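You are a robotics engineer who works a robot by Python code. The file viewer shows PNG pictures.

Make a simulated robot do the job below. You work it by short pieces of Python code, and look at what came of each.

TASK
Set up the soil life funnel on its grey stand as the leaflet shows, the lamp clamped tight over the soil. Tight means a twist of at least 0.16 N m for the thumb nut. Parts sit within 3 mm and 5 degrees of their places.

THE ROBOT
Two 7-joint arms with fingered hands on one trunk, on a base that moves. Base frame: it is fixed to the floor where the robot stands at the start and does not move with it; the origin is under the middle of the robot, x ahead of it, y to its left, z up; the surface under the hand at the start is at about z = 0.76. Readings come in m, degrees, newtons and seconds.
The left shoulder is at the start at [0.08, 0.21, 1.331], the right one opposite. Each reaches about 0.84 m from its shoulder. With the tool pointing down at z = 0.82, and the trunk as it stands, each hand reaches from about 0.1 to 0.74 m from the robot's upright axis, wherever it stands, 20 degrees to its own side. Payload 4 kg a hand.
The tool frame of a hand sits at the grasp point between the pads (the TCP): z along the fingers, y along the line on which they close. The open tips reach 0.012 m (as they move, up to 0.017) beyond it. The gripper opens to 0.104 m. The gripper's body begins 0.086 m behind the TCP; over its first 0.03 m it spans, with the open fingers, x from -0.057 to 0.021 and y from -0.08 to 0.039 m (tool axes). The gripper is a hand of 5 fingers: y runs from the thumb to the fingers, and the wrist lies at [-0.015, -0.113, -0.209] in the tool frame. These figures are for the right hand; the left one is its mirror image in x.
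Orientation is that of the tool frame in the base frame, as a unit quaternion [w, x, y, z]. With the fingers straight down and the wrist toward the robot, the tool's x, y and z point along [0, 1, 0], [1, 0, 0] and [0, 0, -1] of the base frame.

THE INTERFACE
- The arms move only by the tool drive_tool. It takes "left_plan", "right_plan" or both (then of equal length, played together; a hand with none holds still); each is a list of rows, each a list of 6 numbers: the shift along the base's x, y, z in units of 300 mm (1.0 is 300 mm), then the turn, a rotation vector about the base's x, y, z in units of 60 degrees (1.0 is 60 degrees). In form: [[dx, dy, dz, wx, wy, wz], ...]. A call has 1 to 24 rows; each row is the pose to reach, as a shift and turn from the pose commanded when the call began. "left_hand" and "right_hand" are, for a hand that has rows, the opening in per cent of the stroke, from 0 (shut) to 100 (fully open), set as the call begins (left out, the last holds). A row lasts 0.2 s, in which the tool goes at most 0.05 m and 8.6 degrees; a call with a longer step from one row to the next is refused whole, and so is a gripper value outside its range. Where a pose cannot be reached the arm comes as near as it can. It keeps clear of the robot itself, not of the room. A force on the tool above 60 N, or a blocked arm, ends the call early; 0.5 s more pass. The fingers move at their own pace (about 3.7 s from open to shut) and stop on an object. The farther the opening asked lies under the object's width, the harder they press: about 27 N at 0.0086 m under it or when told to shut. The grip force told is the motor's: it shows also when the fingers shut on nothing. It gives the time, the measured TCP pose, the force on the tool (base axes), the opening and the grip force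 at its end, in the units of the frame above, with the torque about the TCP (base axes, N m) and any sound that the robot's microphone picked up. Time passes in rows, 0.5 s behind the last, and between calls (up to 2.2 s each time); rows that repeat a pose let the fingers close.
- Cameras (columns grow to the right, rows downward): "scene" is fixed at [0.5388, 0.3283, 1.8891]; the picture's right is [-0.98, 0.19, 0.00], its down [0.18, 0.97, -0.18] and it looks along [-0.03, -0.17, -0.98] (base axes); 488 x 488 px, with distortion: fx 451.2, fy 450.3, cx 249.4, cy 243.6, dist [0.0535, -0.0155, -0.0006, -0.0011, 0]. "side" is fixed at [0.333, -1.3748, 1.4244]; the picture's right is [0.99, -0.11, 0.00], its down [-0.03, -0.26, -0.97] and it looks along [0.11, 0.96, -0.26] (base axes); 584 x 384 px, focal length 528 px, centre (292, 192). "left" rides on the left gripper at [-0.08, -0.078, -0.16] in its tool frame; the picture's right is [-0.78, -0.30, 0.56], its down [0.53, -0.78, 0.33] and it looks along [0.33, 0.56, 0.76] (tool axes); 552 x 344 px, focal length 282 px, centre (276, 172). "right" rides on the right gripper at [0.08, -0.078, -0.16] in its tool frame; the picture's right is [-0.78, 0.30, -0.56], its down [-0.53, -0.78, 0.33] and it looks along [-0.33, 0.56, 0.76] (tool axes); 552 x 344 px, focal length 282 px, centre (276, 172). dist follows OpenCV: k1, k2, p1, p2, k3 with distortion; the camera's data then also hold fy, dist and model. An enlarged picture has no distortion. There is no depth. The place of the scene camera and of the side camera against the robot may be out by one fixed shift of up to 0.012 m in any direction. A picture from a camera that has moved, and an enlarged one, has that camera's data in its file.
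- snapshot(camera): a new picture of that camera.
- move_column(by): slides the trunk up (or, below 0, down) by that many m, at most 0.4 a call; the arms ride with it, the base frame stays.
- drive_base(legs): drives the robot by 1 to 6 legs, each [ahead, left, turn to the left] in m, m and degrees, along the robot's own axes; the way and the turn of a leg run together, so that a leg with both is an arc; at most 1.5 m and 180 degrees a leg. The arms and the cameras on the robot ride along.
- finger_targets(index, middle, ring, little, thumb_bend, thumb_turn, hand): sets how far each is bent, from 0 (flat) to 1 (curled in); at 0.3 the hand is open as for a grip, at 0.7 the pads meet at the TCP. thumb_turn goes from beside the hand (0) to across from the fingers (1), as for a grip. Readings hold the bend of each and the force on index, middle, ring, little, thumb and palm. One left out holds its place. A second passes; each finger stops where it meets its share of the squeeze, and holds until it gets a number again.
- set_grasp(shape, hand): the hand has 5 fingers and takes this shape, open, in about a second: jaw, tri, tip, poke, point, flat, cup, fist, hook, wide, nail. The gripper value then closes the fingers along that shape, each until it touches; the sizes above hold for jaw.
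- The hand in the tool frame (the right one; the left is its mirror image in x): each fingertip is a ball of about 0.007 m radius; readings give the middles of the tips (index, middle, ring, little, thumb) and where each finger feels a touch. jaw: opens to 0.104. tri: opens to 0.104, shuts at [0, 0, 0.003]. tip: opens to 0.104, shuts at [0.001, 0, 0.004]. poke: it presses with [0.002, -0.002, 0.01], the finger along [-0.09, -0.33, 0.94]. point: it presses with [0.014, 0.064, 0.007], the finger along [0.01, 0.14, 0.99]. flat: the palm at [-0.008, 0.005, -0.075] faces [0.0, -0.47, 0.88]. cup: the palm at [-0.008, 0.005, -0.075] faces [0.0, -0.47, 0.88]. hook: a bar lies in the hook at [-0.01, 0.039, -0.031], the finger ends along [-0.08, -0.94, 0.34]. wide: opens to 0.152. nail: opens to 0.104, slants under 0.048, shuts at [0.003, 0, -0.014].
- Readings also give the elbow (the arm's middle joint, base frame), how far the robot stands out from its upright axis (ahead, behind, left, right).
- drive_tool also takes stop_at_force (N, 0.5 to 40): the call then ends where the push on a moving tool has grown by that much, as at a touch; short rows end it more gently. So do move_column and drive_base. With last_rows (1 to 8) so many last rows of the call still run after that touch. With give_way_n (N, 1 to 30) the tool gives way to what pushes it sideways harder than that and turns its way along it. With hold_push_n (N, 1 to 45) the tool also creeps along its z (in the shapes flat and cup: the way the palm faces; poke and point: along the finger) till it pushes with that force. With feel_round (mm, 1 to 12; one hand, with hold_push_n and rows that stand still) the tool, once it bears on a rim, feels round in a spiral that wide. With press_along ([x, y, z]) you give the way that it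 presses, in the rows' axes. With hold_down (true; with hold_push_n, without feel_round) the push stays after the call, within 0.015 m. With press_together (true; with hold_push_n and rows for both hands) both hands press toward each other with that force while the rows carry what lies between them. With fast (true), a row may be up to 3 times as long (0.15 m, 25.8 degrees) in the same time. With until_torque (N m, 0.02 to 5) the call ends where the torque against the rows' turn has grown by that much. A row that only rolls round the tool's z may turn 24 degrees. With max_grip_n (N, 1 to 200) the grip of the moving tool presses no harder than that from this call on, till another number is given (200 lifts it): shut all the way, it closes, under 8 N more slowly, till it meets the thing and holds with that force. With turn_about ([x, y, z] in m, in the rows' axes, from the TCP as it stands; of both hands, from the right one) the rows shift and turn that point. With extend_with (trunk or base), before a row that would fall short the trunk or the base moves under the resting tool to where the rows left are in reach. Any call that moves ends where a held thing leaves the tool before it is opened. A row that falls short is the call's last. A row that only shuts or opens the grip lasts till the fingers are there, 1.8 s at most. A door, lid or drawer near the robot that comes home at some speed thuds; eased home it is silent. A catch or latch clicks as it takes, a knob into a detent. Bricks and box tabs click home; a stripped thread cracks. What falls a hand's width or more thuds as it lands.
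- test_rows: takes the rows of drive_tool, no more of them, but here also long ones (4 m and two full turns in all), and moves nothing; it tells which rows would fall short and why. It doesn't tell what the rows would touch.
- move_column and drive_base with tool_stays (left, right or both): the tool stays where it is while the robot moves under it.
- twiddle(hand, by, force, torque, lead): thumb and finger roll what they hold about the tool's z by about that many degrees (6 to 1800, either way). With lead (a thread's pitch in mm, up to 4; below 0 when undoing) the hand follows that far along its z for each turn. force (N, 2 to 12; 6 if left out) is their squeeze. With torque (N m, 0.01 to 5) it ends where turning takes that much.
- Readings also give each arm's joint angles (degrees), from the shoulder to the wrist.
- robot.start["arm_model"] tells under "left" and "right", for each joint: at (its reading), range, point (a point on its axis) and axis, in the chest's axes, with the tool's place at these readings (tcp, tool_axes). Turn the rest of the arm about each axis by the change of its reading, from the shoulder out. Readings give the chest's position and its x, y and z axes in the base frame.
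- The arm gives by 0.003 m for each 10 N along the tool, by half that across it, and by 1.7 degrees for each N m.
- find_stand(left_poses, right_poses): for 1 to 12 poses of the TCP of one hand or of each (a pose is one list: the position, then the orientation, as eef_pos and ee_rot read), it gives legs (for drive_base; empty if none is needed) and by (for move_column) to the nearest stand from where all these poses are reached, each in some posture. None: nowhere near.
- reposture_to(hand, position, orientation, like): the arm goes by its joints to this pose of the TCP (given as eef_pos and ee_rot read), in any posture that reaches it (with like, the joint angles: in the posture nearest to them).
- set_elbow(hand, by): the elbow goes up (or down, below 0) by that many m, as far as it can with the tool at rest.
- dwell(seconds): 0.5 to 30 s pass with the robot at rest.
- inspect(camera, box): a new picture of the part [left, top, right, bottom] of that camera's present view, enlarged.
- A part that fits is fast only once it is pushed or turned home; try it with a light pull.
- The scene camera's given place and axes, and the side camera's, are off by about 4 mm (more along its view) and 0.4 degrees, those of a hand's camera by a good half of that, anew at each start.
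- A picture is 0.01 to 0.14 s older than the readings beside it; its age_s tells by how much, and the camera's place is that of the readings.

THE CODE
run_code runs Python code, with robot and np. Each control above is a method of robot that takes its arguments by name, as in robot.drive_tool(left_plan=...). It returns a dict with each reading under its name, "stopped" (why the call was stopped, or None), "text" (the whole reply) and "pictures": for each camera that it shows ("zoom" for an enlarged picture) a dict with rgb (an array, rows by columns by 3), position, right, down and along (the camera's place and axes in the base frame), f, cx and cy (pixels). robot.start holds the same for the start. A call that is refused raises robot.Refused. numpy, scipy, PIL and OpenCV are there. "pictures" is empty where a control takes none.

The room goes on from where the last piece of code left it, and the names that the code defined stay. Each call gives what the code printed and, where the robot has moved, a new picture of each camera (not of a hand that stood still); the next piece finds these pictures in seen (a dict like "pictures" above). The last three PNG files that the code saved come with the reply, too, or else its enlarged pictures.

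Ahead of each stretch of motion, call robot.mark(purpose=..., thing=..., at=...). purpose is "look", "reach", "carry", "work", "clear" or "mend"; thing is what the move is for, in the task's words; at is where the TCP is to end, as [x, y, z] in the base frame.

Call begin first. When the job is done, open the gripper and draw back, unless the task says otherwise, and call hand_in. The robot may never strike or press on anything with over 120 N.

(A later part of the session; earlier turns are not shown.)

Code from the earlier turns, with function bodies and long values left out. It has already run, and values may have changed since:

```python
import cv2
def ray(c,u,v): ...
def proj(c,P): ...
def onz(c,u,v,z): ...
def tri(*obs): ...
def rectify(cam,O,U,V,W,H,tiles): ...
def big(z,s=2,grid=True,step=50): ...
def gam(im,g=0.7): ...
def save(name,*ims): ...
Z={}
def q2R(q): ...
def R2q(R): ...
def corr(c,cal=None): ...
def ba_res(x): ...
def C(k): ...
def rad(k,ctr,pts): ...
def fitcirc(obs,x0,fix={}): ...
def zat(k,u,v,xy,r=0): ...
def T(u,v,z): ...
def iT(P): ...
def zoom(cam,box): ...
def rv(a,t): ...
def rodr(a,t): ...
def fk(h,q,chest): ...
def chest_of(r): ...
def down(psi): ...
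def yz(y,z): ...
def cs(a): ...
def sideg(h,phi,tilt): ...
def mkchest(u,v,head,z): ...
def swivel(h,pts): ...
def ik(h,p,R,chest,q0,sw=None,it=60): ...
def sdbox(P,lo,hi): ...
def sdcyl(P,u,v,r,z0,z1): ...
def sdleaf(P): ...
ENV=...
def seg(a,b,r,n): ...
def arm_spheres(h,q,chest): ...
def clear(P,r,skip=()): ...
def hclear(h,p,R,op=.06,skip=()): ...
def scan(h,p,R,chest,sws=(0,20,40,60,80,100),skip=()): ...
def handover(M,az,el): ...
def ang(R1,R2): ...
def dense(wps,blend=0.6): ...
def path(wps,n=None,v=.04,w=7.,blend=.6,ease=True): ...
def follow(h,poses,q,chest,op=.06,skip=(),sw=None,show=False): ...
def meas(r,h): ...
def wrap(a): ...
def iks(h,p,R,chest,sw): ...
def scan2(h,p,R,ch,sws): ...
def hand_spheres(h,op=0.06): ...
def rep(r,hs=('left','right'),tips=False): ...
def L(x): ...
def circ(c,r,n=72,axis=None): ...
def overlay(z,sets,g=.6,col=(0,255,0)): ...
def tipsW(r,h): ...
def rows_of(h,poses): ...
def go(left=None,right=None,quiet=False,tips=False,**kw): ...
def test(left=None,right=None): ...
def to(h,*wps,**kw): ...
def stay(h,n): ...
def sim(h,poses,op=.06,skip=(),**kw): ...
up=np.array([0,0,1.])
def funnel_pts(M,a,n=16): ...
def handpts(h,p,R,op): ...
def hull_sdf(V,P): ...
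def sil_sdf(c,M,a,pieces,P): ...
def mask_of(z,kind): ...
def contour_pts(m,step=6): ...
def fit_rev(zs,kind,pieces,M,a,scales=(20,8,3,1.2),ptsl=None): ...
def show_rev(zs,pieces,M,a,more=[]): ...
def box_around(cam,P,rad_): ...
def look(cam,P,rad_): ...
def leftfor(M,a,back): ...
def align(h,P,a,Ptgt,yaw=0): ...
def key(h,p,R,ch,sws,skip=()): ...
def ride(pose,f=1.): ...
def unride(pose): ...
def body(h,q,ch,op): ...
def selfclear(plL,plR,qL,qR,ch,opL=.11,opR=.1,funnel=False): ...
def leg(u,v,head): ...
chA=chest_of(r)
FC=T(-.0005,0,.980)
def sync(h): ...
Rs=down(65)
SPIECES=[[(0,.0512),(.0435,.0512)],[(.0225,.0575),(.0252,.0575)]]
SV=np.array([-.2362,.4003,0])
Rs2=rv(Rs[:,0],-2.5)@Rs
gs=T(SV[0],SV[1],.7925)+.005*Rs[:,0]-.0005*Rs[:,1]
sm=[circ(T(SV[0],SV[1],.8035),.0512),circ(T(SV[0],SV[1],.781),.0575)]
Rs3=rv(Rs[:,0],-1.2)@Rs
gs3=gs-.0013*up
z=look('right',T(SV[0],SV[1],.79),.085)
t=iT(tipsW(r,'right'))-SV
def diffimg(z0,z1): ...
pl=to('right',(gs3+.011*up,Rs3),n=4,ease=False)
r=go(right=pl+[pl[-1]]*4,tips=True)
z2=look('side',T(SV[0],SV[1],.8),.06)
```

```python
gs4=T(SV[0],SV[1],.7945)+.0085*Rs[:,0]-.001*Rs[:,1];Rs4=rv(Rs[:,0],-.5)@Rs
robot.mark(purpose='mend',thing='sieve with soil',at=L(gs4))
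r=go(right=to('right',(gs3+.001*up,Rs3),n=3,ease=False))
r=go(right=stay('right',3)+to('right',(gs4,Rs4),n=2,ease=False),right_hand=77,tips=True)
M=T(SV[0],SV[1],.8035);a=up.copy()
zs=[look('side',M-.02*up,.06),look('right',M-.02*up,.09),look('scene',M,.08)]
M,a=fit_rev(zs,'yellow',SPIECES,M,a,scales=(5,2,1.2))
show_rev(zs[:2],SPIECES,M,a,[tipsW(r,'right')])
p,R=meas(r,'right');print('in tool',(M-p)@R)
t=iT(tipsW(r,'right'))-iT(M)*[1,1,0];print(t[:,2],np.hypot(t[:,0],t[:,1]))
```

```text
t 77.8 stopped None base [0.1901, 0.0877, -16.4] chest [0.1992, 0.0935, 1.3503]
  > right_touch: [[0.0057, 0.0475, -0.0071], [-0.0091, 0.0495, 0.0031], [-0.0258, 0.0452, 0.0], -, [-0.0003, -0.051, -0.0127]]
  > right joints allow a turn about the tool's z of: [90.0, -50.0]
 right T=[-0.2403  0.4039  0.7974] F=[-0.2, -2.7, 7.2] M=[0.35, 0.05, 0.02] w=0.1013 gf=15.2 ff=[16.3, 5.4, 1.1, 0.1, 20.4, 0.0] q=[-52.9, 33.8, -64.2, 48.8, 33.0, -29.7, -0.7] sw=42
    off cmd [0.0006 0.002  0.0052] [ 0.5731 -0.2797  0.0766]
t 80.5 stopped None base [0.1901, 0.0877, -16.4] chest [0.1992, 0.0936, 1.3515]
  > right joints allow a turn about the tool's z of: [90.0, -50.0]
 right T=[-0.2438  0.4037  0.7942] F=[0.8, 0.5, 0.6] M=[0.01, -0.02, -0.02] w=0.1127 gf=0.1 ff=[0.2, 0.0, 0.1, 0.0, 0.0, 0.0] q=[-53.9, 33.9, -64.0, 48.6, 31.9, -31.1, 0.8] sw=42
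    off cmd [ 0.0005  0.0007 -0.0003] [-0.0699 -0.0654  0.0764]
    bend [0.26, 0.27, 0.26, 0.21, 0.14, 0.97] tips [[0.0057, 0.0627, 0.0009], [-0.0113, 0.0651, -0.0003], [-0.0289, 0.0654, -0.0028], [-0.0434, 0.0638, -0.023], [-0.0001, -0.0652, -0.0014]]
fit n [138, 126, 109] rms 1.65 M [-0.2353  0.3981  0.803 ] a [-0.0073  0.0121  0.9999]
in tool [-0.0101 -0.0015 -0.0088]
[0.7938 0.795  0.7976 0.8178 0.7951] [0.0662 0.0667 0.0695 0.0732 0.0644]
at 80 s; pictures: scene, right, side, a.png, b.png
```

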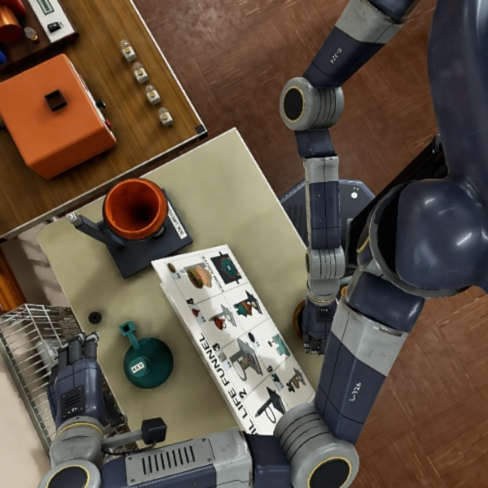

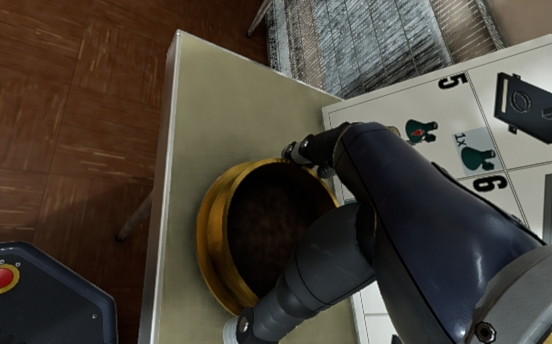

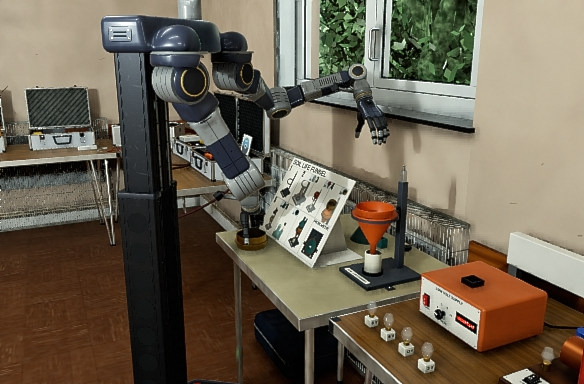

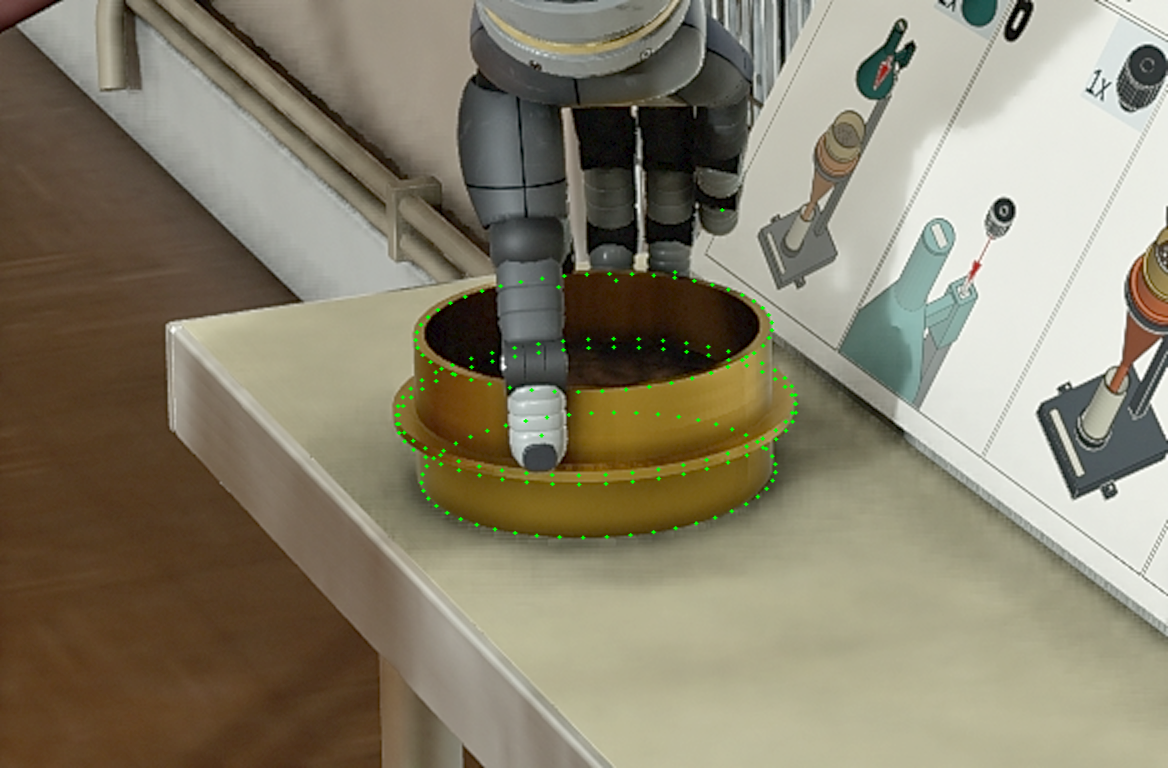

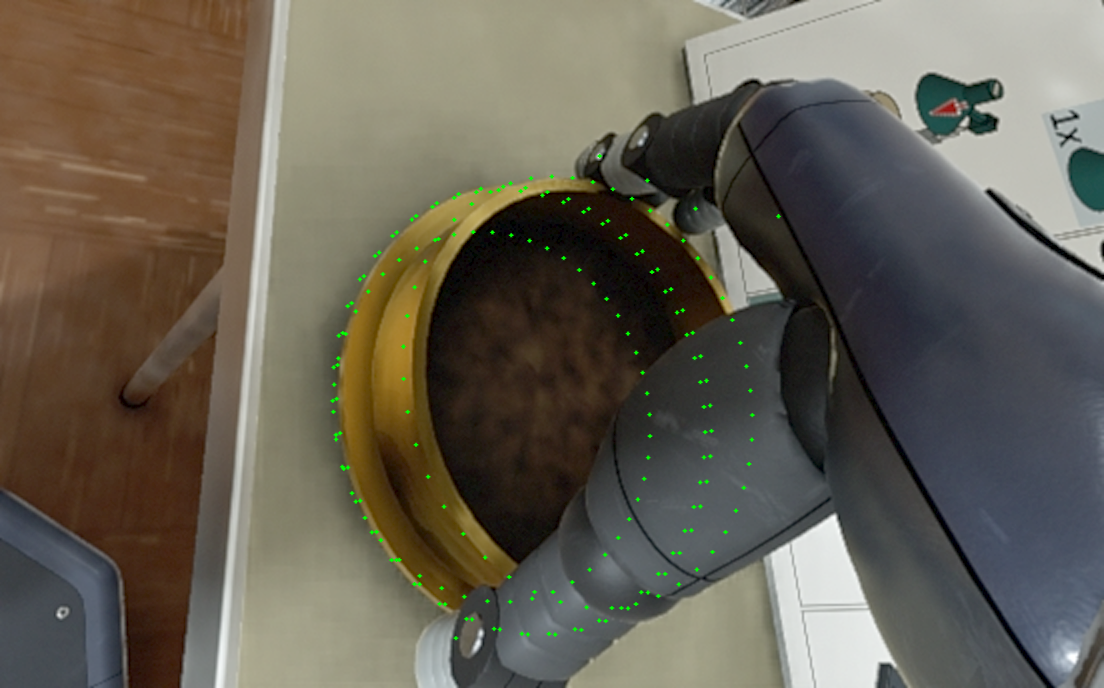

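```python
SV=iT(M)*[1,1,0];sm=[circ(T(SV[0],SV[1],.8035),.0512),circ(T(SV[0],SV[1],.781),.0575)]
r=robot.finger_targets(middle=.5,ring=.5,thumb_bend=.5,hand='right');rep(r,('right',),True)
z=look('right',T(SV[0],SV[1],.79),.085);z2=look('side',T(SV[0],SV[1],.8),.06)
save('a.png',overlay(z,sm+[tipsW(r,'right')]));save('b.png',overlay(z2,sm+[tipsW(r,'right')]))
t=iT(tipsW(r,'right'))-SV;print(t[:,2],np.hypot(t[:,0],t[:,1]))
Z['ref']=zoom('right',[130,130,474,344])
```

```text
t 81.8 stopped None base [0.1901, 0.0877, -16.4] chest [0.1992, 0.0936, 1.3515]
  > left_mean force: [-0.35, 0.01, -0.16]
  > right_mean force: [-0.1, 0.29, 0.26]
  > right_touch: [-, [-0.0124, 0.0462, 0.0023], [-0.0271, 0.0421, 0.0023], -, [0.002, -0.0528, -0.012]]
 right T=[-0.2438  0.404   0.7942] F=[0.7, 0.9, -0.1] M=[0.14, -0.07, 0.03] w=0.1132 gf=8.0 ff=[0.0, 4.2, 4.1, 0.1, 7.5, 0.0] q=[-53.9, 33.9, -64.0, 48.7, 31.8, -30.8, 0.7] sw=42
    off cmd [ 0.0005  0.0011 -0.0003] [-0.0059 -0.2144  0.0759]
    bend [0.25, 0.37, 0.4, 0.21, 0.38, 0.96] tips [[0.0059, 0.0688, -0.0027], [-0.0122, 0.051, 0.0027], [-0.0279, 0.0463, 0.0019], [-0.0436, 0.0637, -0.0239], [0.0039, -0.06, 0.0014]]
[0.7976 0.7921 0.7929 0.8189 0.7922] [0.0724 0.0529 0.0513 0.0733 0.0598]
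at 82 s; pictures: scene, side, a.png, b.png
```

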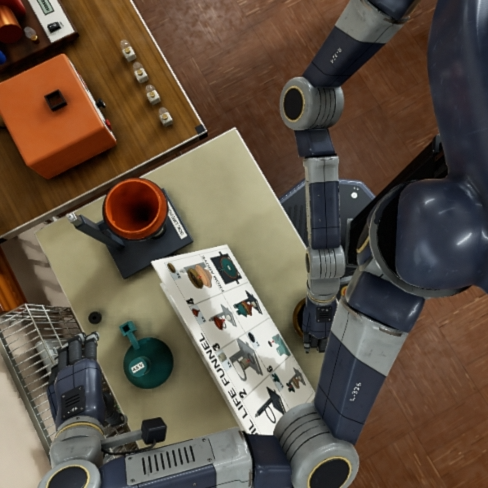

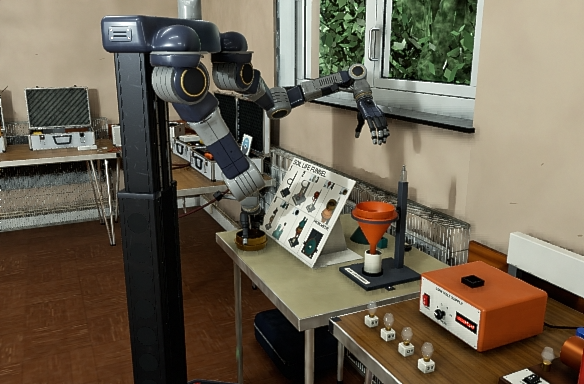

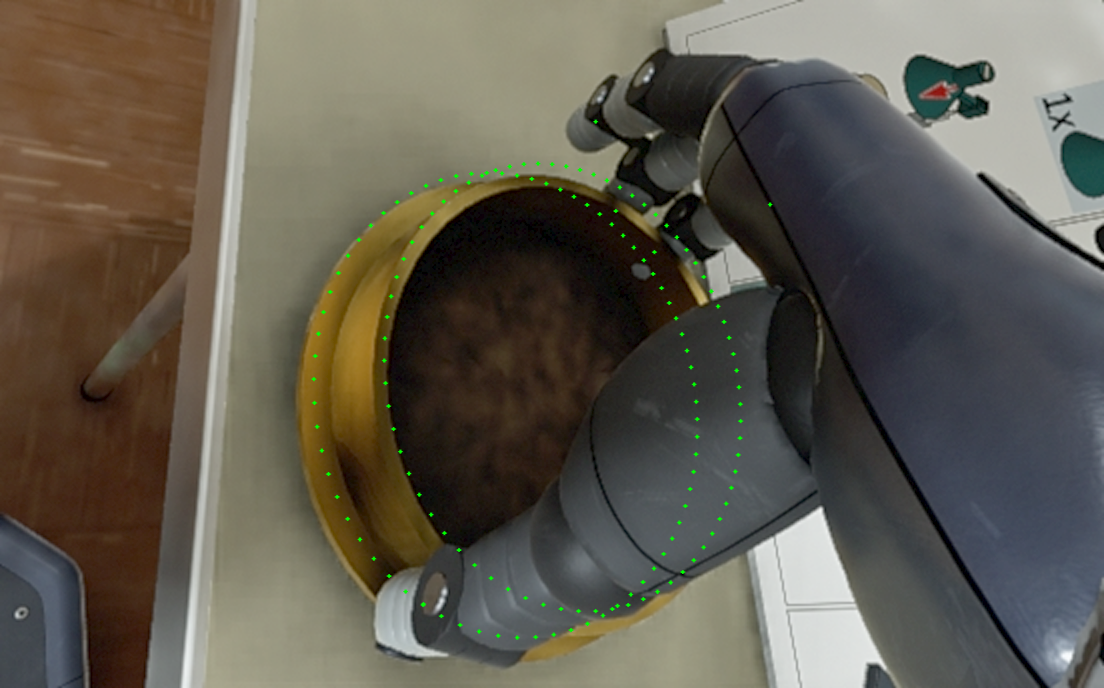

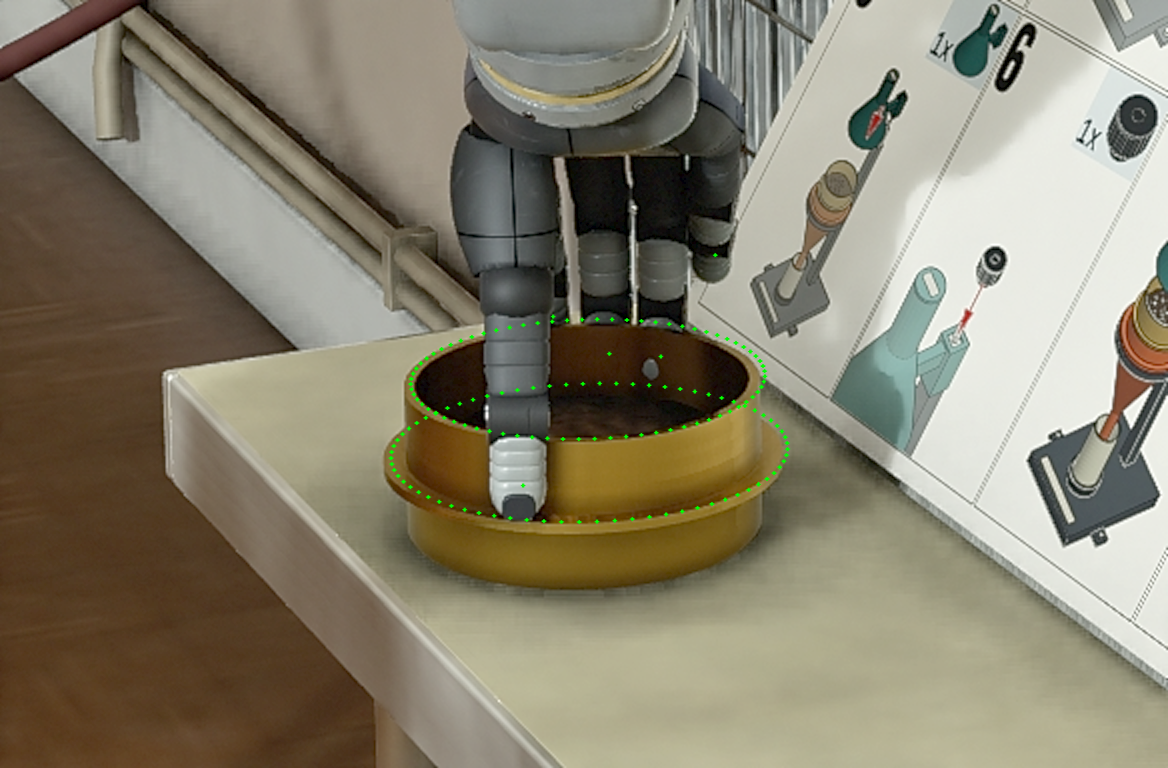

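```python
robot.mark(purpose='carry',thing='sieve with soil',at=L(T(0,0,.995)))
pl=to('right',(gs4+.009*up,Rs4),n=3,ease=False)
r=go(right=stay('right',4)+pl+[pl[-1]]*4,max_grip_n=28,tips=True)
Z['ref2']=zoom('right',[130,130,474,344]);save('a.png',diffimg(Z['ref'],Z['ref2']))
z2=look('side',T(SV[0],SV[1],.8),.06);save('b.png',overlay(z2,sm+[tipsW(r,'right')]))
```

```text
t 84.0 stopped None base [0.1901, 0.0877, -16.4] chest [0.1994, 0.0937, 1.3515]
  > left_mean force: [0.23, 0.26, -0.02]
  > right_mean force: [-0.14, 0.15, -2.74]
  > right_touch: [-, [-0.0115, 0.0452, 0.0032], [-0.0268, 0.0423, 0.0034], -, [0.0019, -0.0544, -0.0119]]
  > right joints allow a turn about the tool's z of: [90.0, -50.0]
 right T=[-0.2435  0.4049  0.8023] F=[-0.2, 0.8, -2.8] M=[0.03, 0.04, 0.02] w=0.1139 gf=8.9 ff=[0.0, 4.5, 4.4, 0.0, 8.7, 0.0] q=[-53.2, 34.1, -63.9, 50.3, 31.6, -32.6, 0.9] sw=41
    off cmd [ 0.0008  0.0019 -0.0012] [-0.0274  0.0411  0.0769]
    bend [0.25, 0.37, 0.4, 0.21, 0.36, 0.96] tips [[0.0059, 0.0688, -0.0027], [-0.0116, 0.0508, 0.0033], [-0.0279, 0.0463, 0.0019], [-0.0436, 0.0637, -0.0239], [0.004, -0.0613, 0.0011]]
at 84 s; pictures: scene, right, side, a.png, b.png
```

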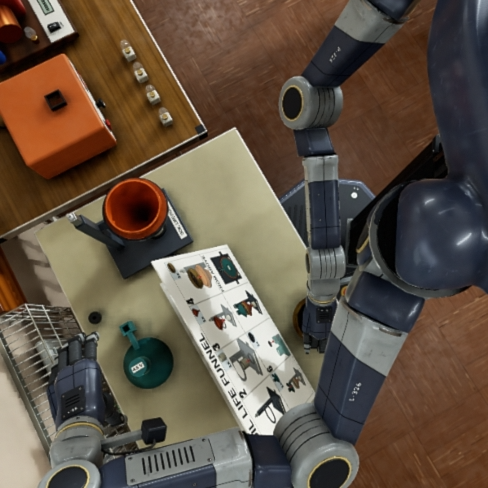

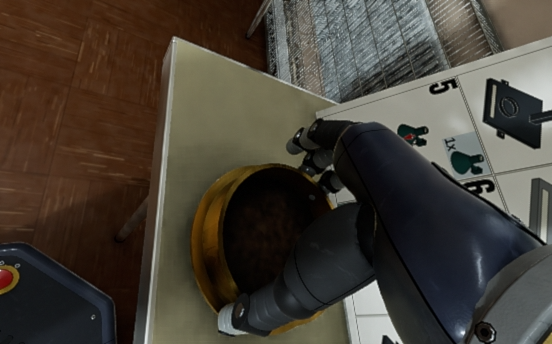

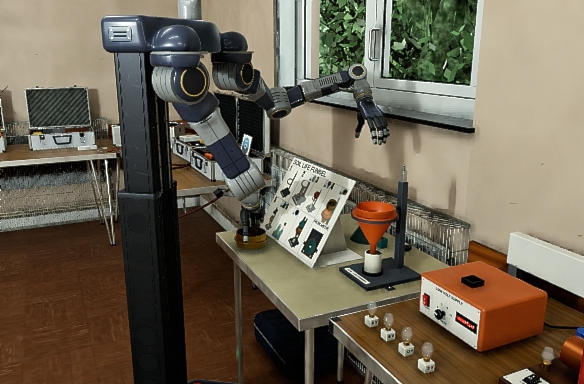

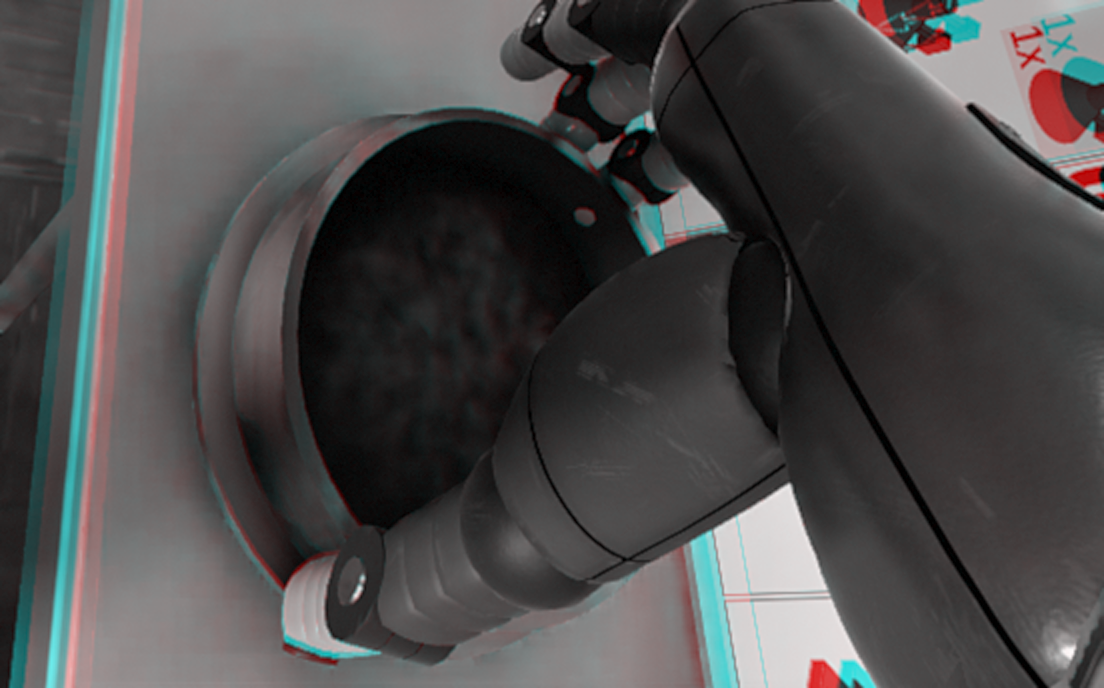

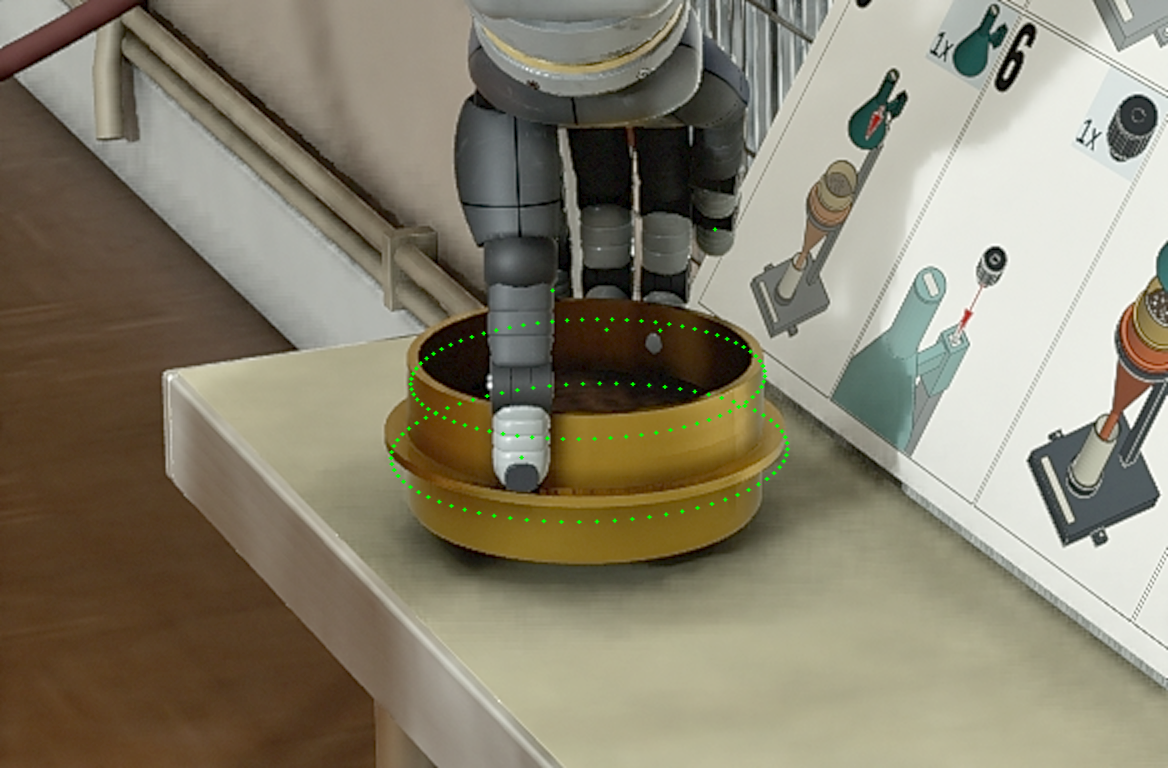

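```python
r=robot.finger_targets(middle=.52,ring=.52,thumb_bend=.52,hand='right');rep(r,('right',),True)
Z['ref3']=zoom('right',[130,130,474,344]);save('a.png',diffimg(Z['ref2'],Z['ref3']))
z2=look('side',T(SV[0],SV[1],.8),.06);save('b.png',overlay(z2,sm+[tipsW(r,'right')]))
```

```text
t 85.0 stopped None base [0.1901, 0.0877, -16.4] chest [0.1993, 0.0937, 1.3515]
  > left_mean force: [-0.5, 0.19, -0.01]
  > right_mean force: [0.02, -0.1, -2.81]
  > right_touch: [-, [-0.0127, 0.0491, 0.0028], [-0.028, 0.0441, 0.0026], -, [0.0042, -0.0496, -0.0099]]
 right T=[-0.2435  0.4048  0.8022] F=[0.0, 0.7, -1.4] M=[0.0, 0.02, 0.0] w=0.1091 gf=22.5 ff=[0.0, 10.7, 11.4, 0.1, 22.4, 0.0] q=[-53.2, 34.1, -63.9, 50.3, 31.6, -32.6, 0.9] sw=41
    off cmd [ 0.0008  0.0018 -0.0013] [-0.0274  0.0411  0.0769]
    bend [0.25, 0.35, 0.39, 0.21, 0.39, 0.94] tips [[0.0059, 0.0688, -0.0027], [-0.0115, 0.0532, 0.0039], [-0.0291, 0.0482, 0.002], [-0.0436, 0.0637, -0.0239], [0.007, -0.0555, 0.0019]]
at 85 s; pictures: scene, right, side, a.png, b.png
```

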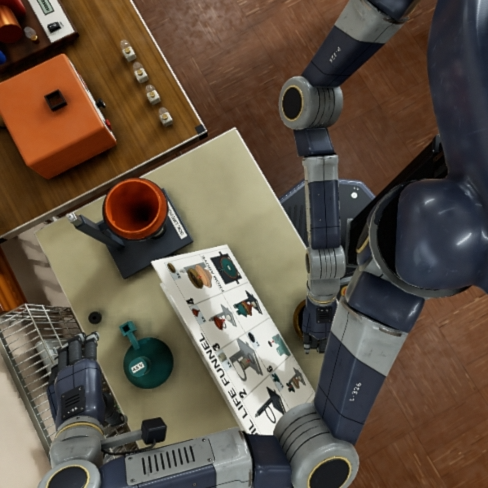

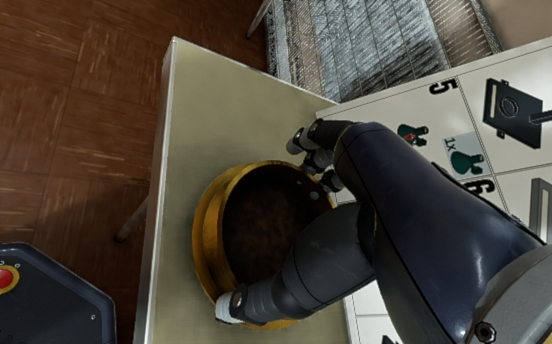

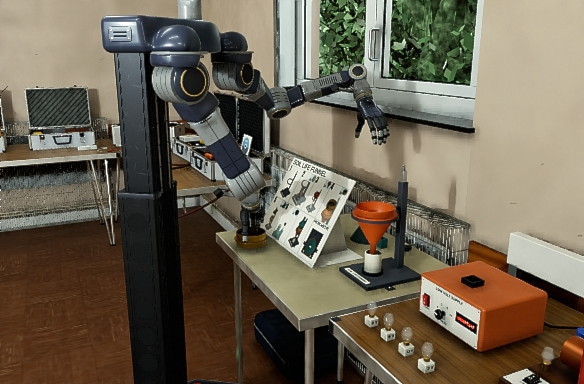

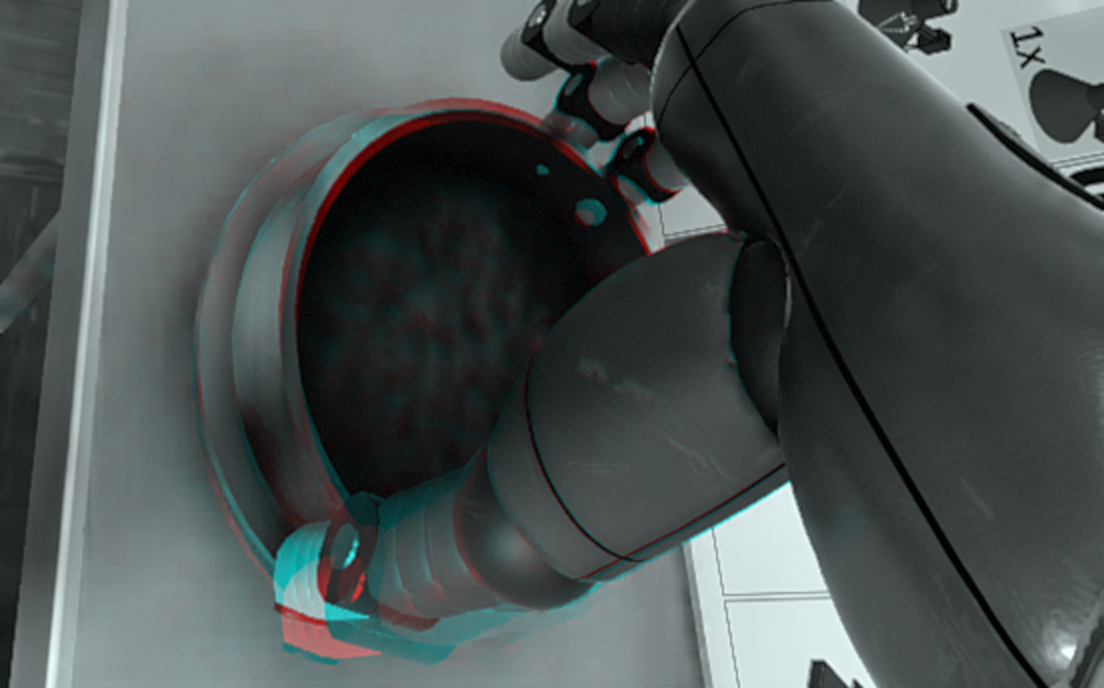

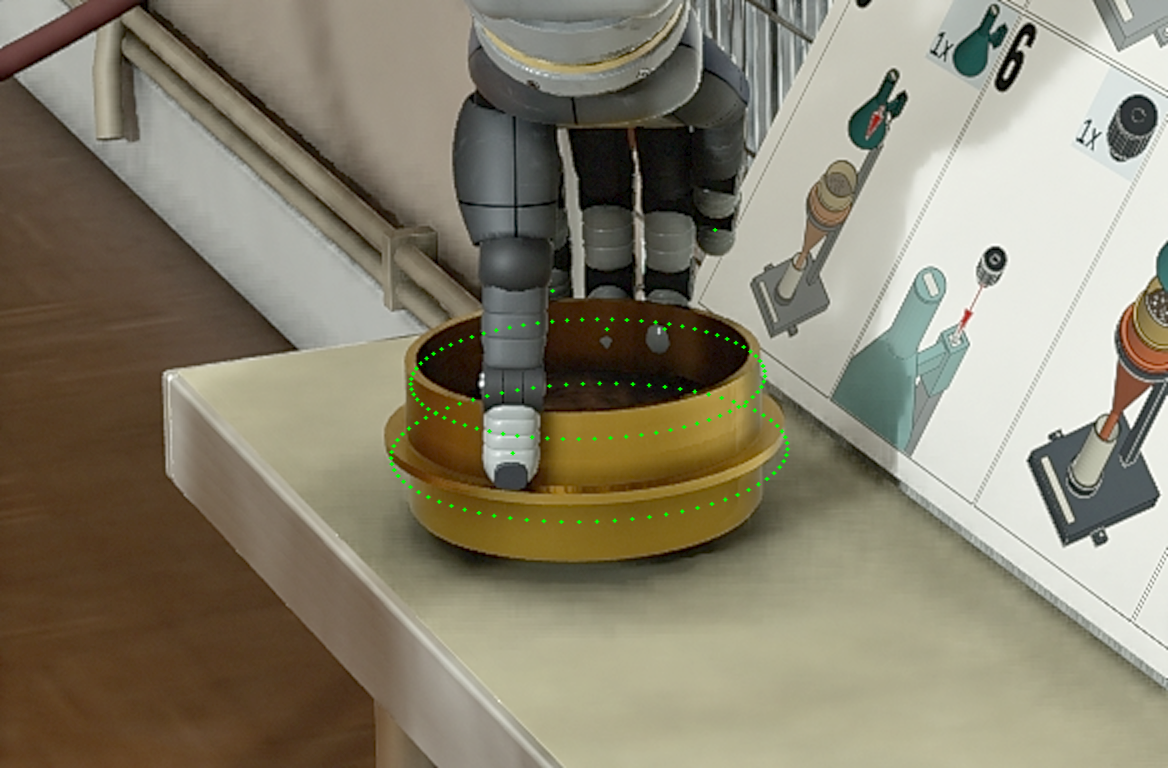

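```python
del ENV['sieve0']
low=(T(-.225,.17,.815),Rs4)
pl=to('right',low,v=.028);q=sim('right',pl,.105,('table',))
follow('right',path([low,(T(-.19,.07,1.05),Rs4),(T(-.008,.004,1.05),Rs4),(T(-.008,.004,1.0),Rs4)]),q,chA,.105,('funnel1','table'))
r=go(right=pl,tips=True)
Z['ref4']=zoom('right',[130,130,474,344]);save('a.png',diffimg(Z['ref3'],Z['ref4']))
p,R=meas(r,'right');M=p+R@np.array([-.008,-.001,-.009]);a=up.copy()
zs=[look('side',M-.02*up,.06),look('scene',M,.08)]
M,a=fit_rev(zs,'yellow',SPIECES,M,a,scales=(5,2,1.2));print('in tool',(M-p)@R,a@R)
for n,z in zip('bc',zs): save(n+'.png',overlay(z,[circ(M-a*s,rr,48,a) for pc in SPIECES for s,rr in pc]))
```

```text
right n=11 q=[19, 11, -80, 78, 41, -54, -54] sw=17 err=0.0000 dq=9 arm=('ring', 0.155) hand=('leaflet', 0.034) minq2=11 minq6=33 elbow=[-0.5333 -0.0619  1.057 ]
  right n=14 q=[-6, 59, -51, 46, 75, -74, -65] sw=43 err=0.0001 dq=13 arm=('ring', 0.156) hand=('post', 0.023) minq2=12 minq6=56 elbow=[-0.3405 -0.1441  1.1839]
t 87.7 stopped None base [0.1901, 0.0877, -16.4] chest [0.2001, 0.093, 1.3495]
  > right_touch: [-, [-0.0133, 0.0485, 0.0039], [-0.0286, 0.0442, 0.0022], -, [0.0053, -0.0499, -0.0106]]
  > right joints allow a turn about the tool's z of: [40.0, -150.0]
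 right T=[-0.2261  0.1701  0.8148] F=[-0.4, 0.1, -3.3] M=[0.01, 0.06, -0.03] w=0.1091 gf=22.5 ff=[0.0, 10.8, 11.3, 0.1, 22.4, 0.1] q=[20.2, 9.7, -79.3, 78.4, 39.9, -54.8, -54.9] sw=14
    off cmd [-0.0011  0.0001 -0.0002] [ 0.0791 -0.0014  0.0769]
    bend [0.25, 0.35, 0.39, 0.21, 0.4, 0.94] tips [[0.0059, 0.0688, -0.0027], [-0.0115, 0.0532, 0.0039], [-0.0291, 0.0482, 0.002], [-0.0436, 0.0637, -0.0239], [0.007, -0.0555, 0.0019]]
fit n [166, 144] rms 1.2 M [-0.2196  0.164   0.8236] a [-0.0062 -0.0042  1.    ]
in tool [-0.0085 -0.0027 -0.0088] [ 0.0044  0.0036 -1.    ]
at 88 s; pictures: scene, right, side, a.png, b.png, c.png
```

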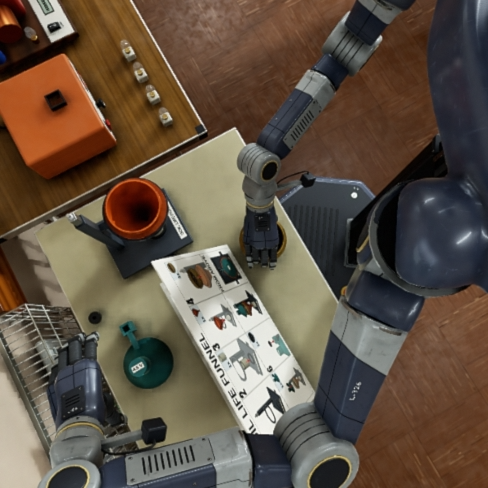

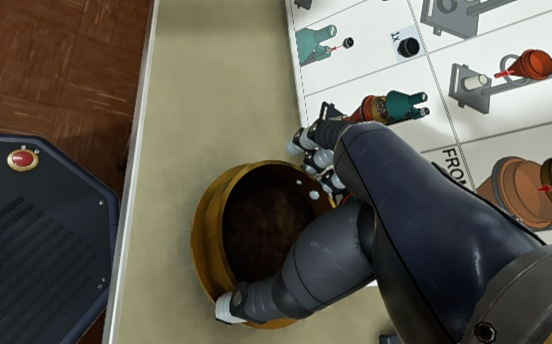

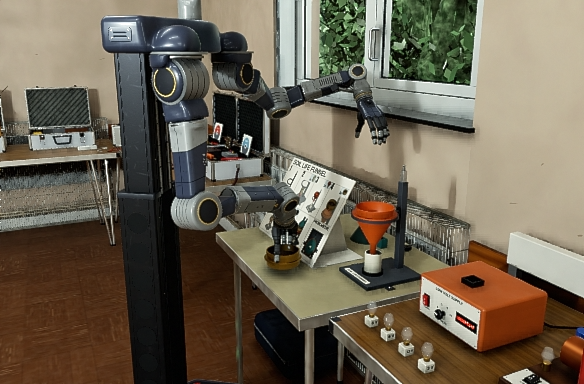

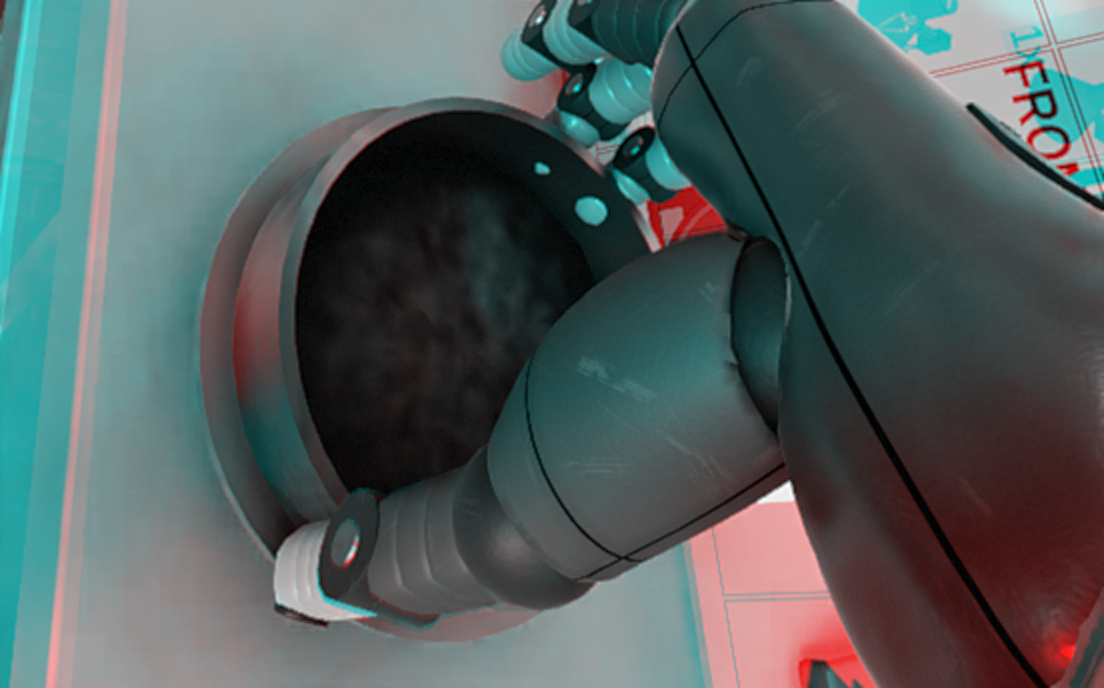

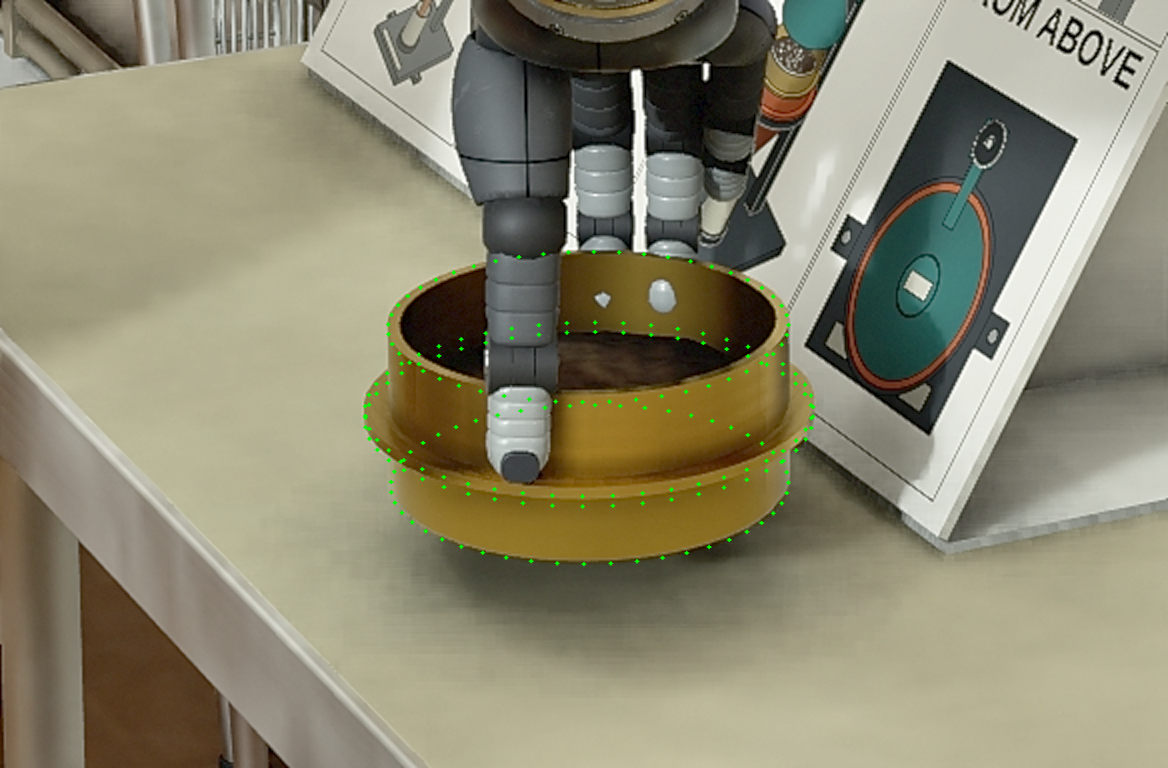

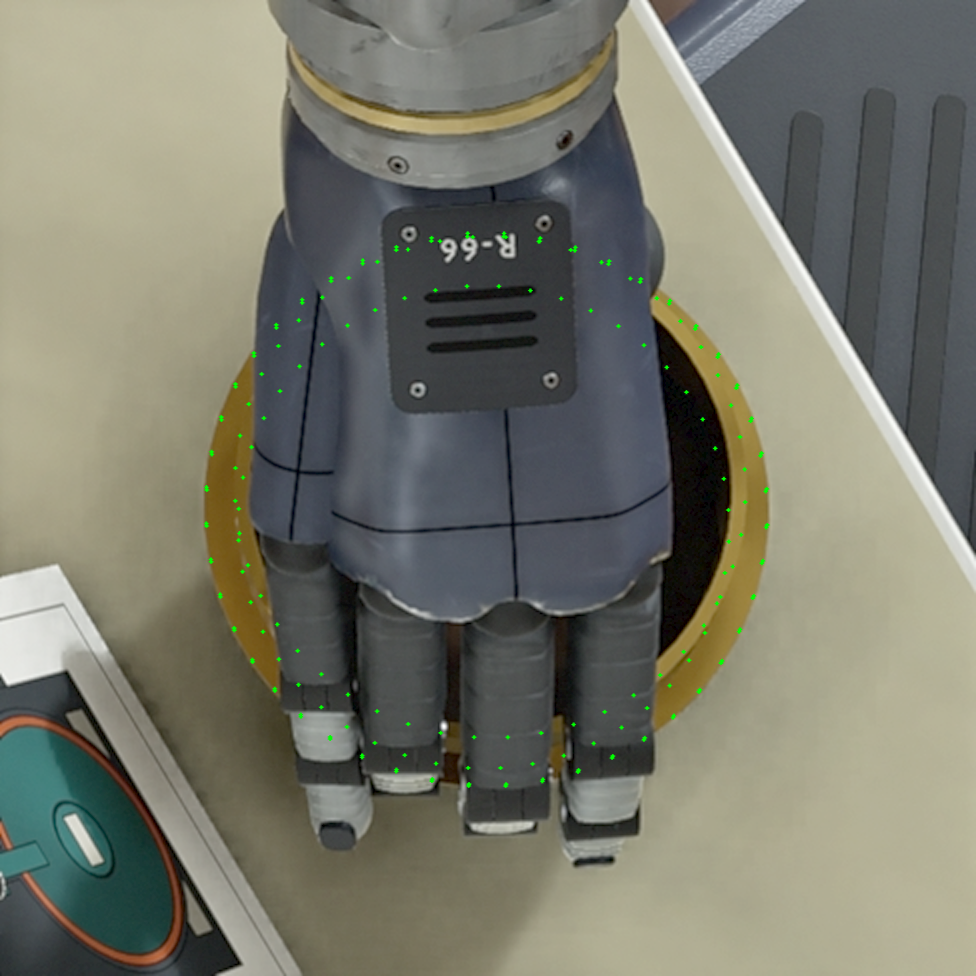

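```python
Mt=(M-p)@R
w1=align('right',M,up,T(-.18,.05,1.06),5);w2=align('right',M,up,FC+.085*up,8);w3=align('right',M,up,FC+.0515*up,8)
pl=to('right',w1,w2,w3,v=.026,blend=.4);sim('right',pl,.12,('funnel1','table'))
def sieve_pts(M,a): return np.vstack([circ(M-a*s,rr,32,a) for pc in SPIECES for s,rr in pc])
print([clear(sieve_pts(p_+R_@Mt,up),0) for p_,R_ in pl])
if test(right=pl):
    r=go(right=pl,tips=True)
    M=FC+.0515*up;a=up.copy()
    zs=[look('side',M-.03*up,.06),look('scene',M-.02*up,.085),look('left',M-.03*up,.085)]
    M,a=fit_rev(zs[:2],'yellow',SPIECES,M,a,scales=(5,2,1.2))
    show_rev(zs,SPIECES,M,a,[circ(FC,.0555)])
```

```text
right n=20 q=[-7, 63, -50, 42, 79, -80, -72] sw=45 err=0.0000 dq=10 arm=('ring', 0.155) hand=('post', 0.025) minq2=11 minq6=56 elbow=[-0.3237 -0.1411  1.2032]
[('leaflet', 0.027), ('leaflet', 0.032), ('leaflet', 0.04), ('leaflet', 0.048), ('leaflet', 0.056), ('leaflet', 0.065), ('leaflet', 0.075), ('ring', 0.084), ('ring', 0.08), ('ring', 0.08), ('ring', 0.08), ('funnel1', 0.063), ('funnel1', 0.045), ('funnel1', 0.038), ('funnel1', 0.038), ('funnel1', 0.039), ('funnel1', 0.039), ('funnel1', 0.032), ('funnel1', 0.016), ('funnel1', 0.007)]
['every row is in reach']
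t 92.8 stopped None base [0.1901, 0.0877, -16.4] chest [0.2002, 0.0925, 1.3502]
  > right_touch: [-, [-0.0126, 0.0492, 0.0042], [-0.0283, 0.044, 0.0021], -, [0.0052, -0.0504, -0.0112]]
  > right joints allow a turn about the tool's z of: [180.0, -30.0]
 right T=[-0.0068  0.0049  1.0232] F=[0.9, 0.6, -2.6] M=[0.0, 0.03, 0.01] w=0.1091 gf=21.9 ff=[0.1, 10.7, 11.3, 0.1, 22.4, 0.0] q=[-6.6, 62.7, -51.0, 43.9, 78.6, -79.8, -71.0] sw=45
    off cmd [-0.0001 -0.0003  0.0003] [-0.2599  0.0764 -0.0104]
    bend [0.25, 0.35, 0.39, 0.21, 0.4, 0.94] tips [[0.0059, 0.0688, -0.0027], [-0.0115, 0.0532, 0.0039], [-0.0291, 0.0482, 0.002], [-0.0436, 0.0637, -0.0239], [0.007, -0.0555, 0.0019]]
fit n [87, 124] rms 1.24 M [0.0011 0.0008 1.0336] a [0.0529 0.0165 0.9985]
at 93 s; pictures: scene, right, side, a.png, b.png, c.png
```

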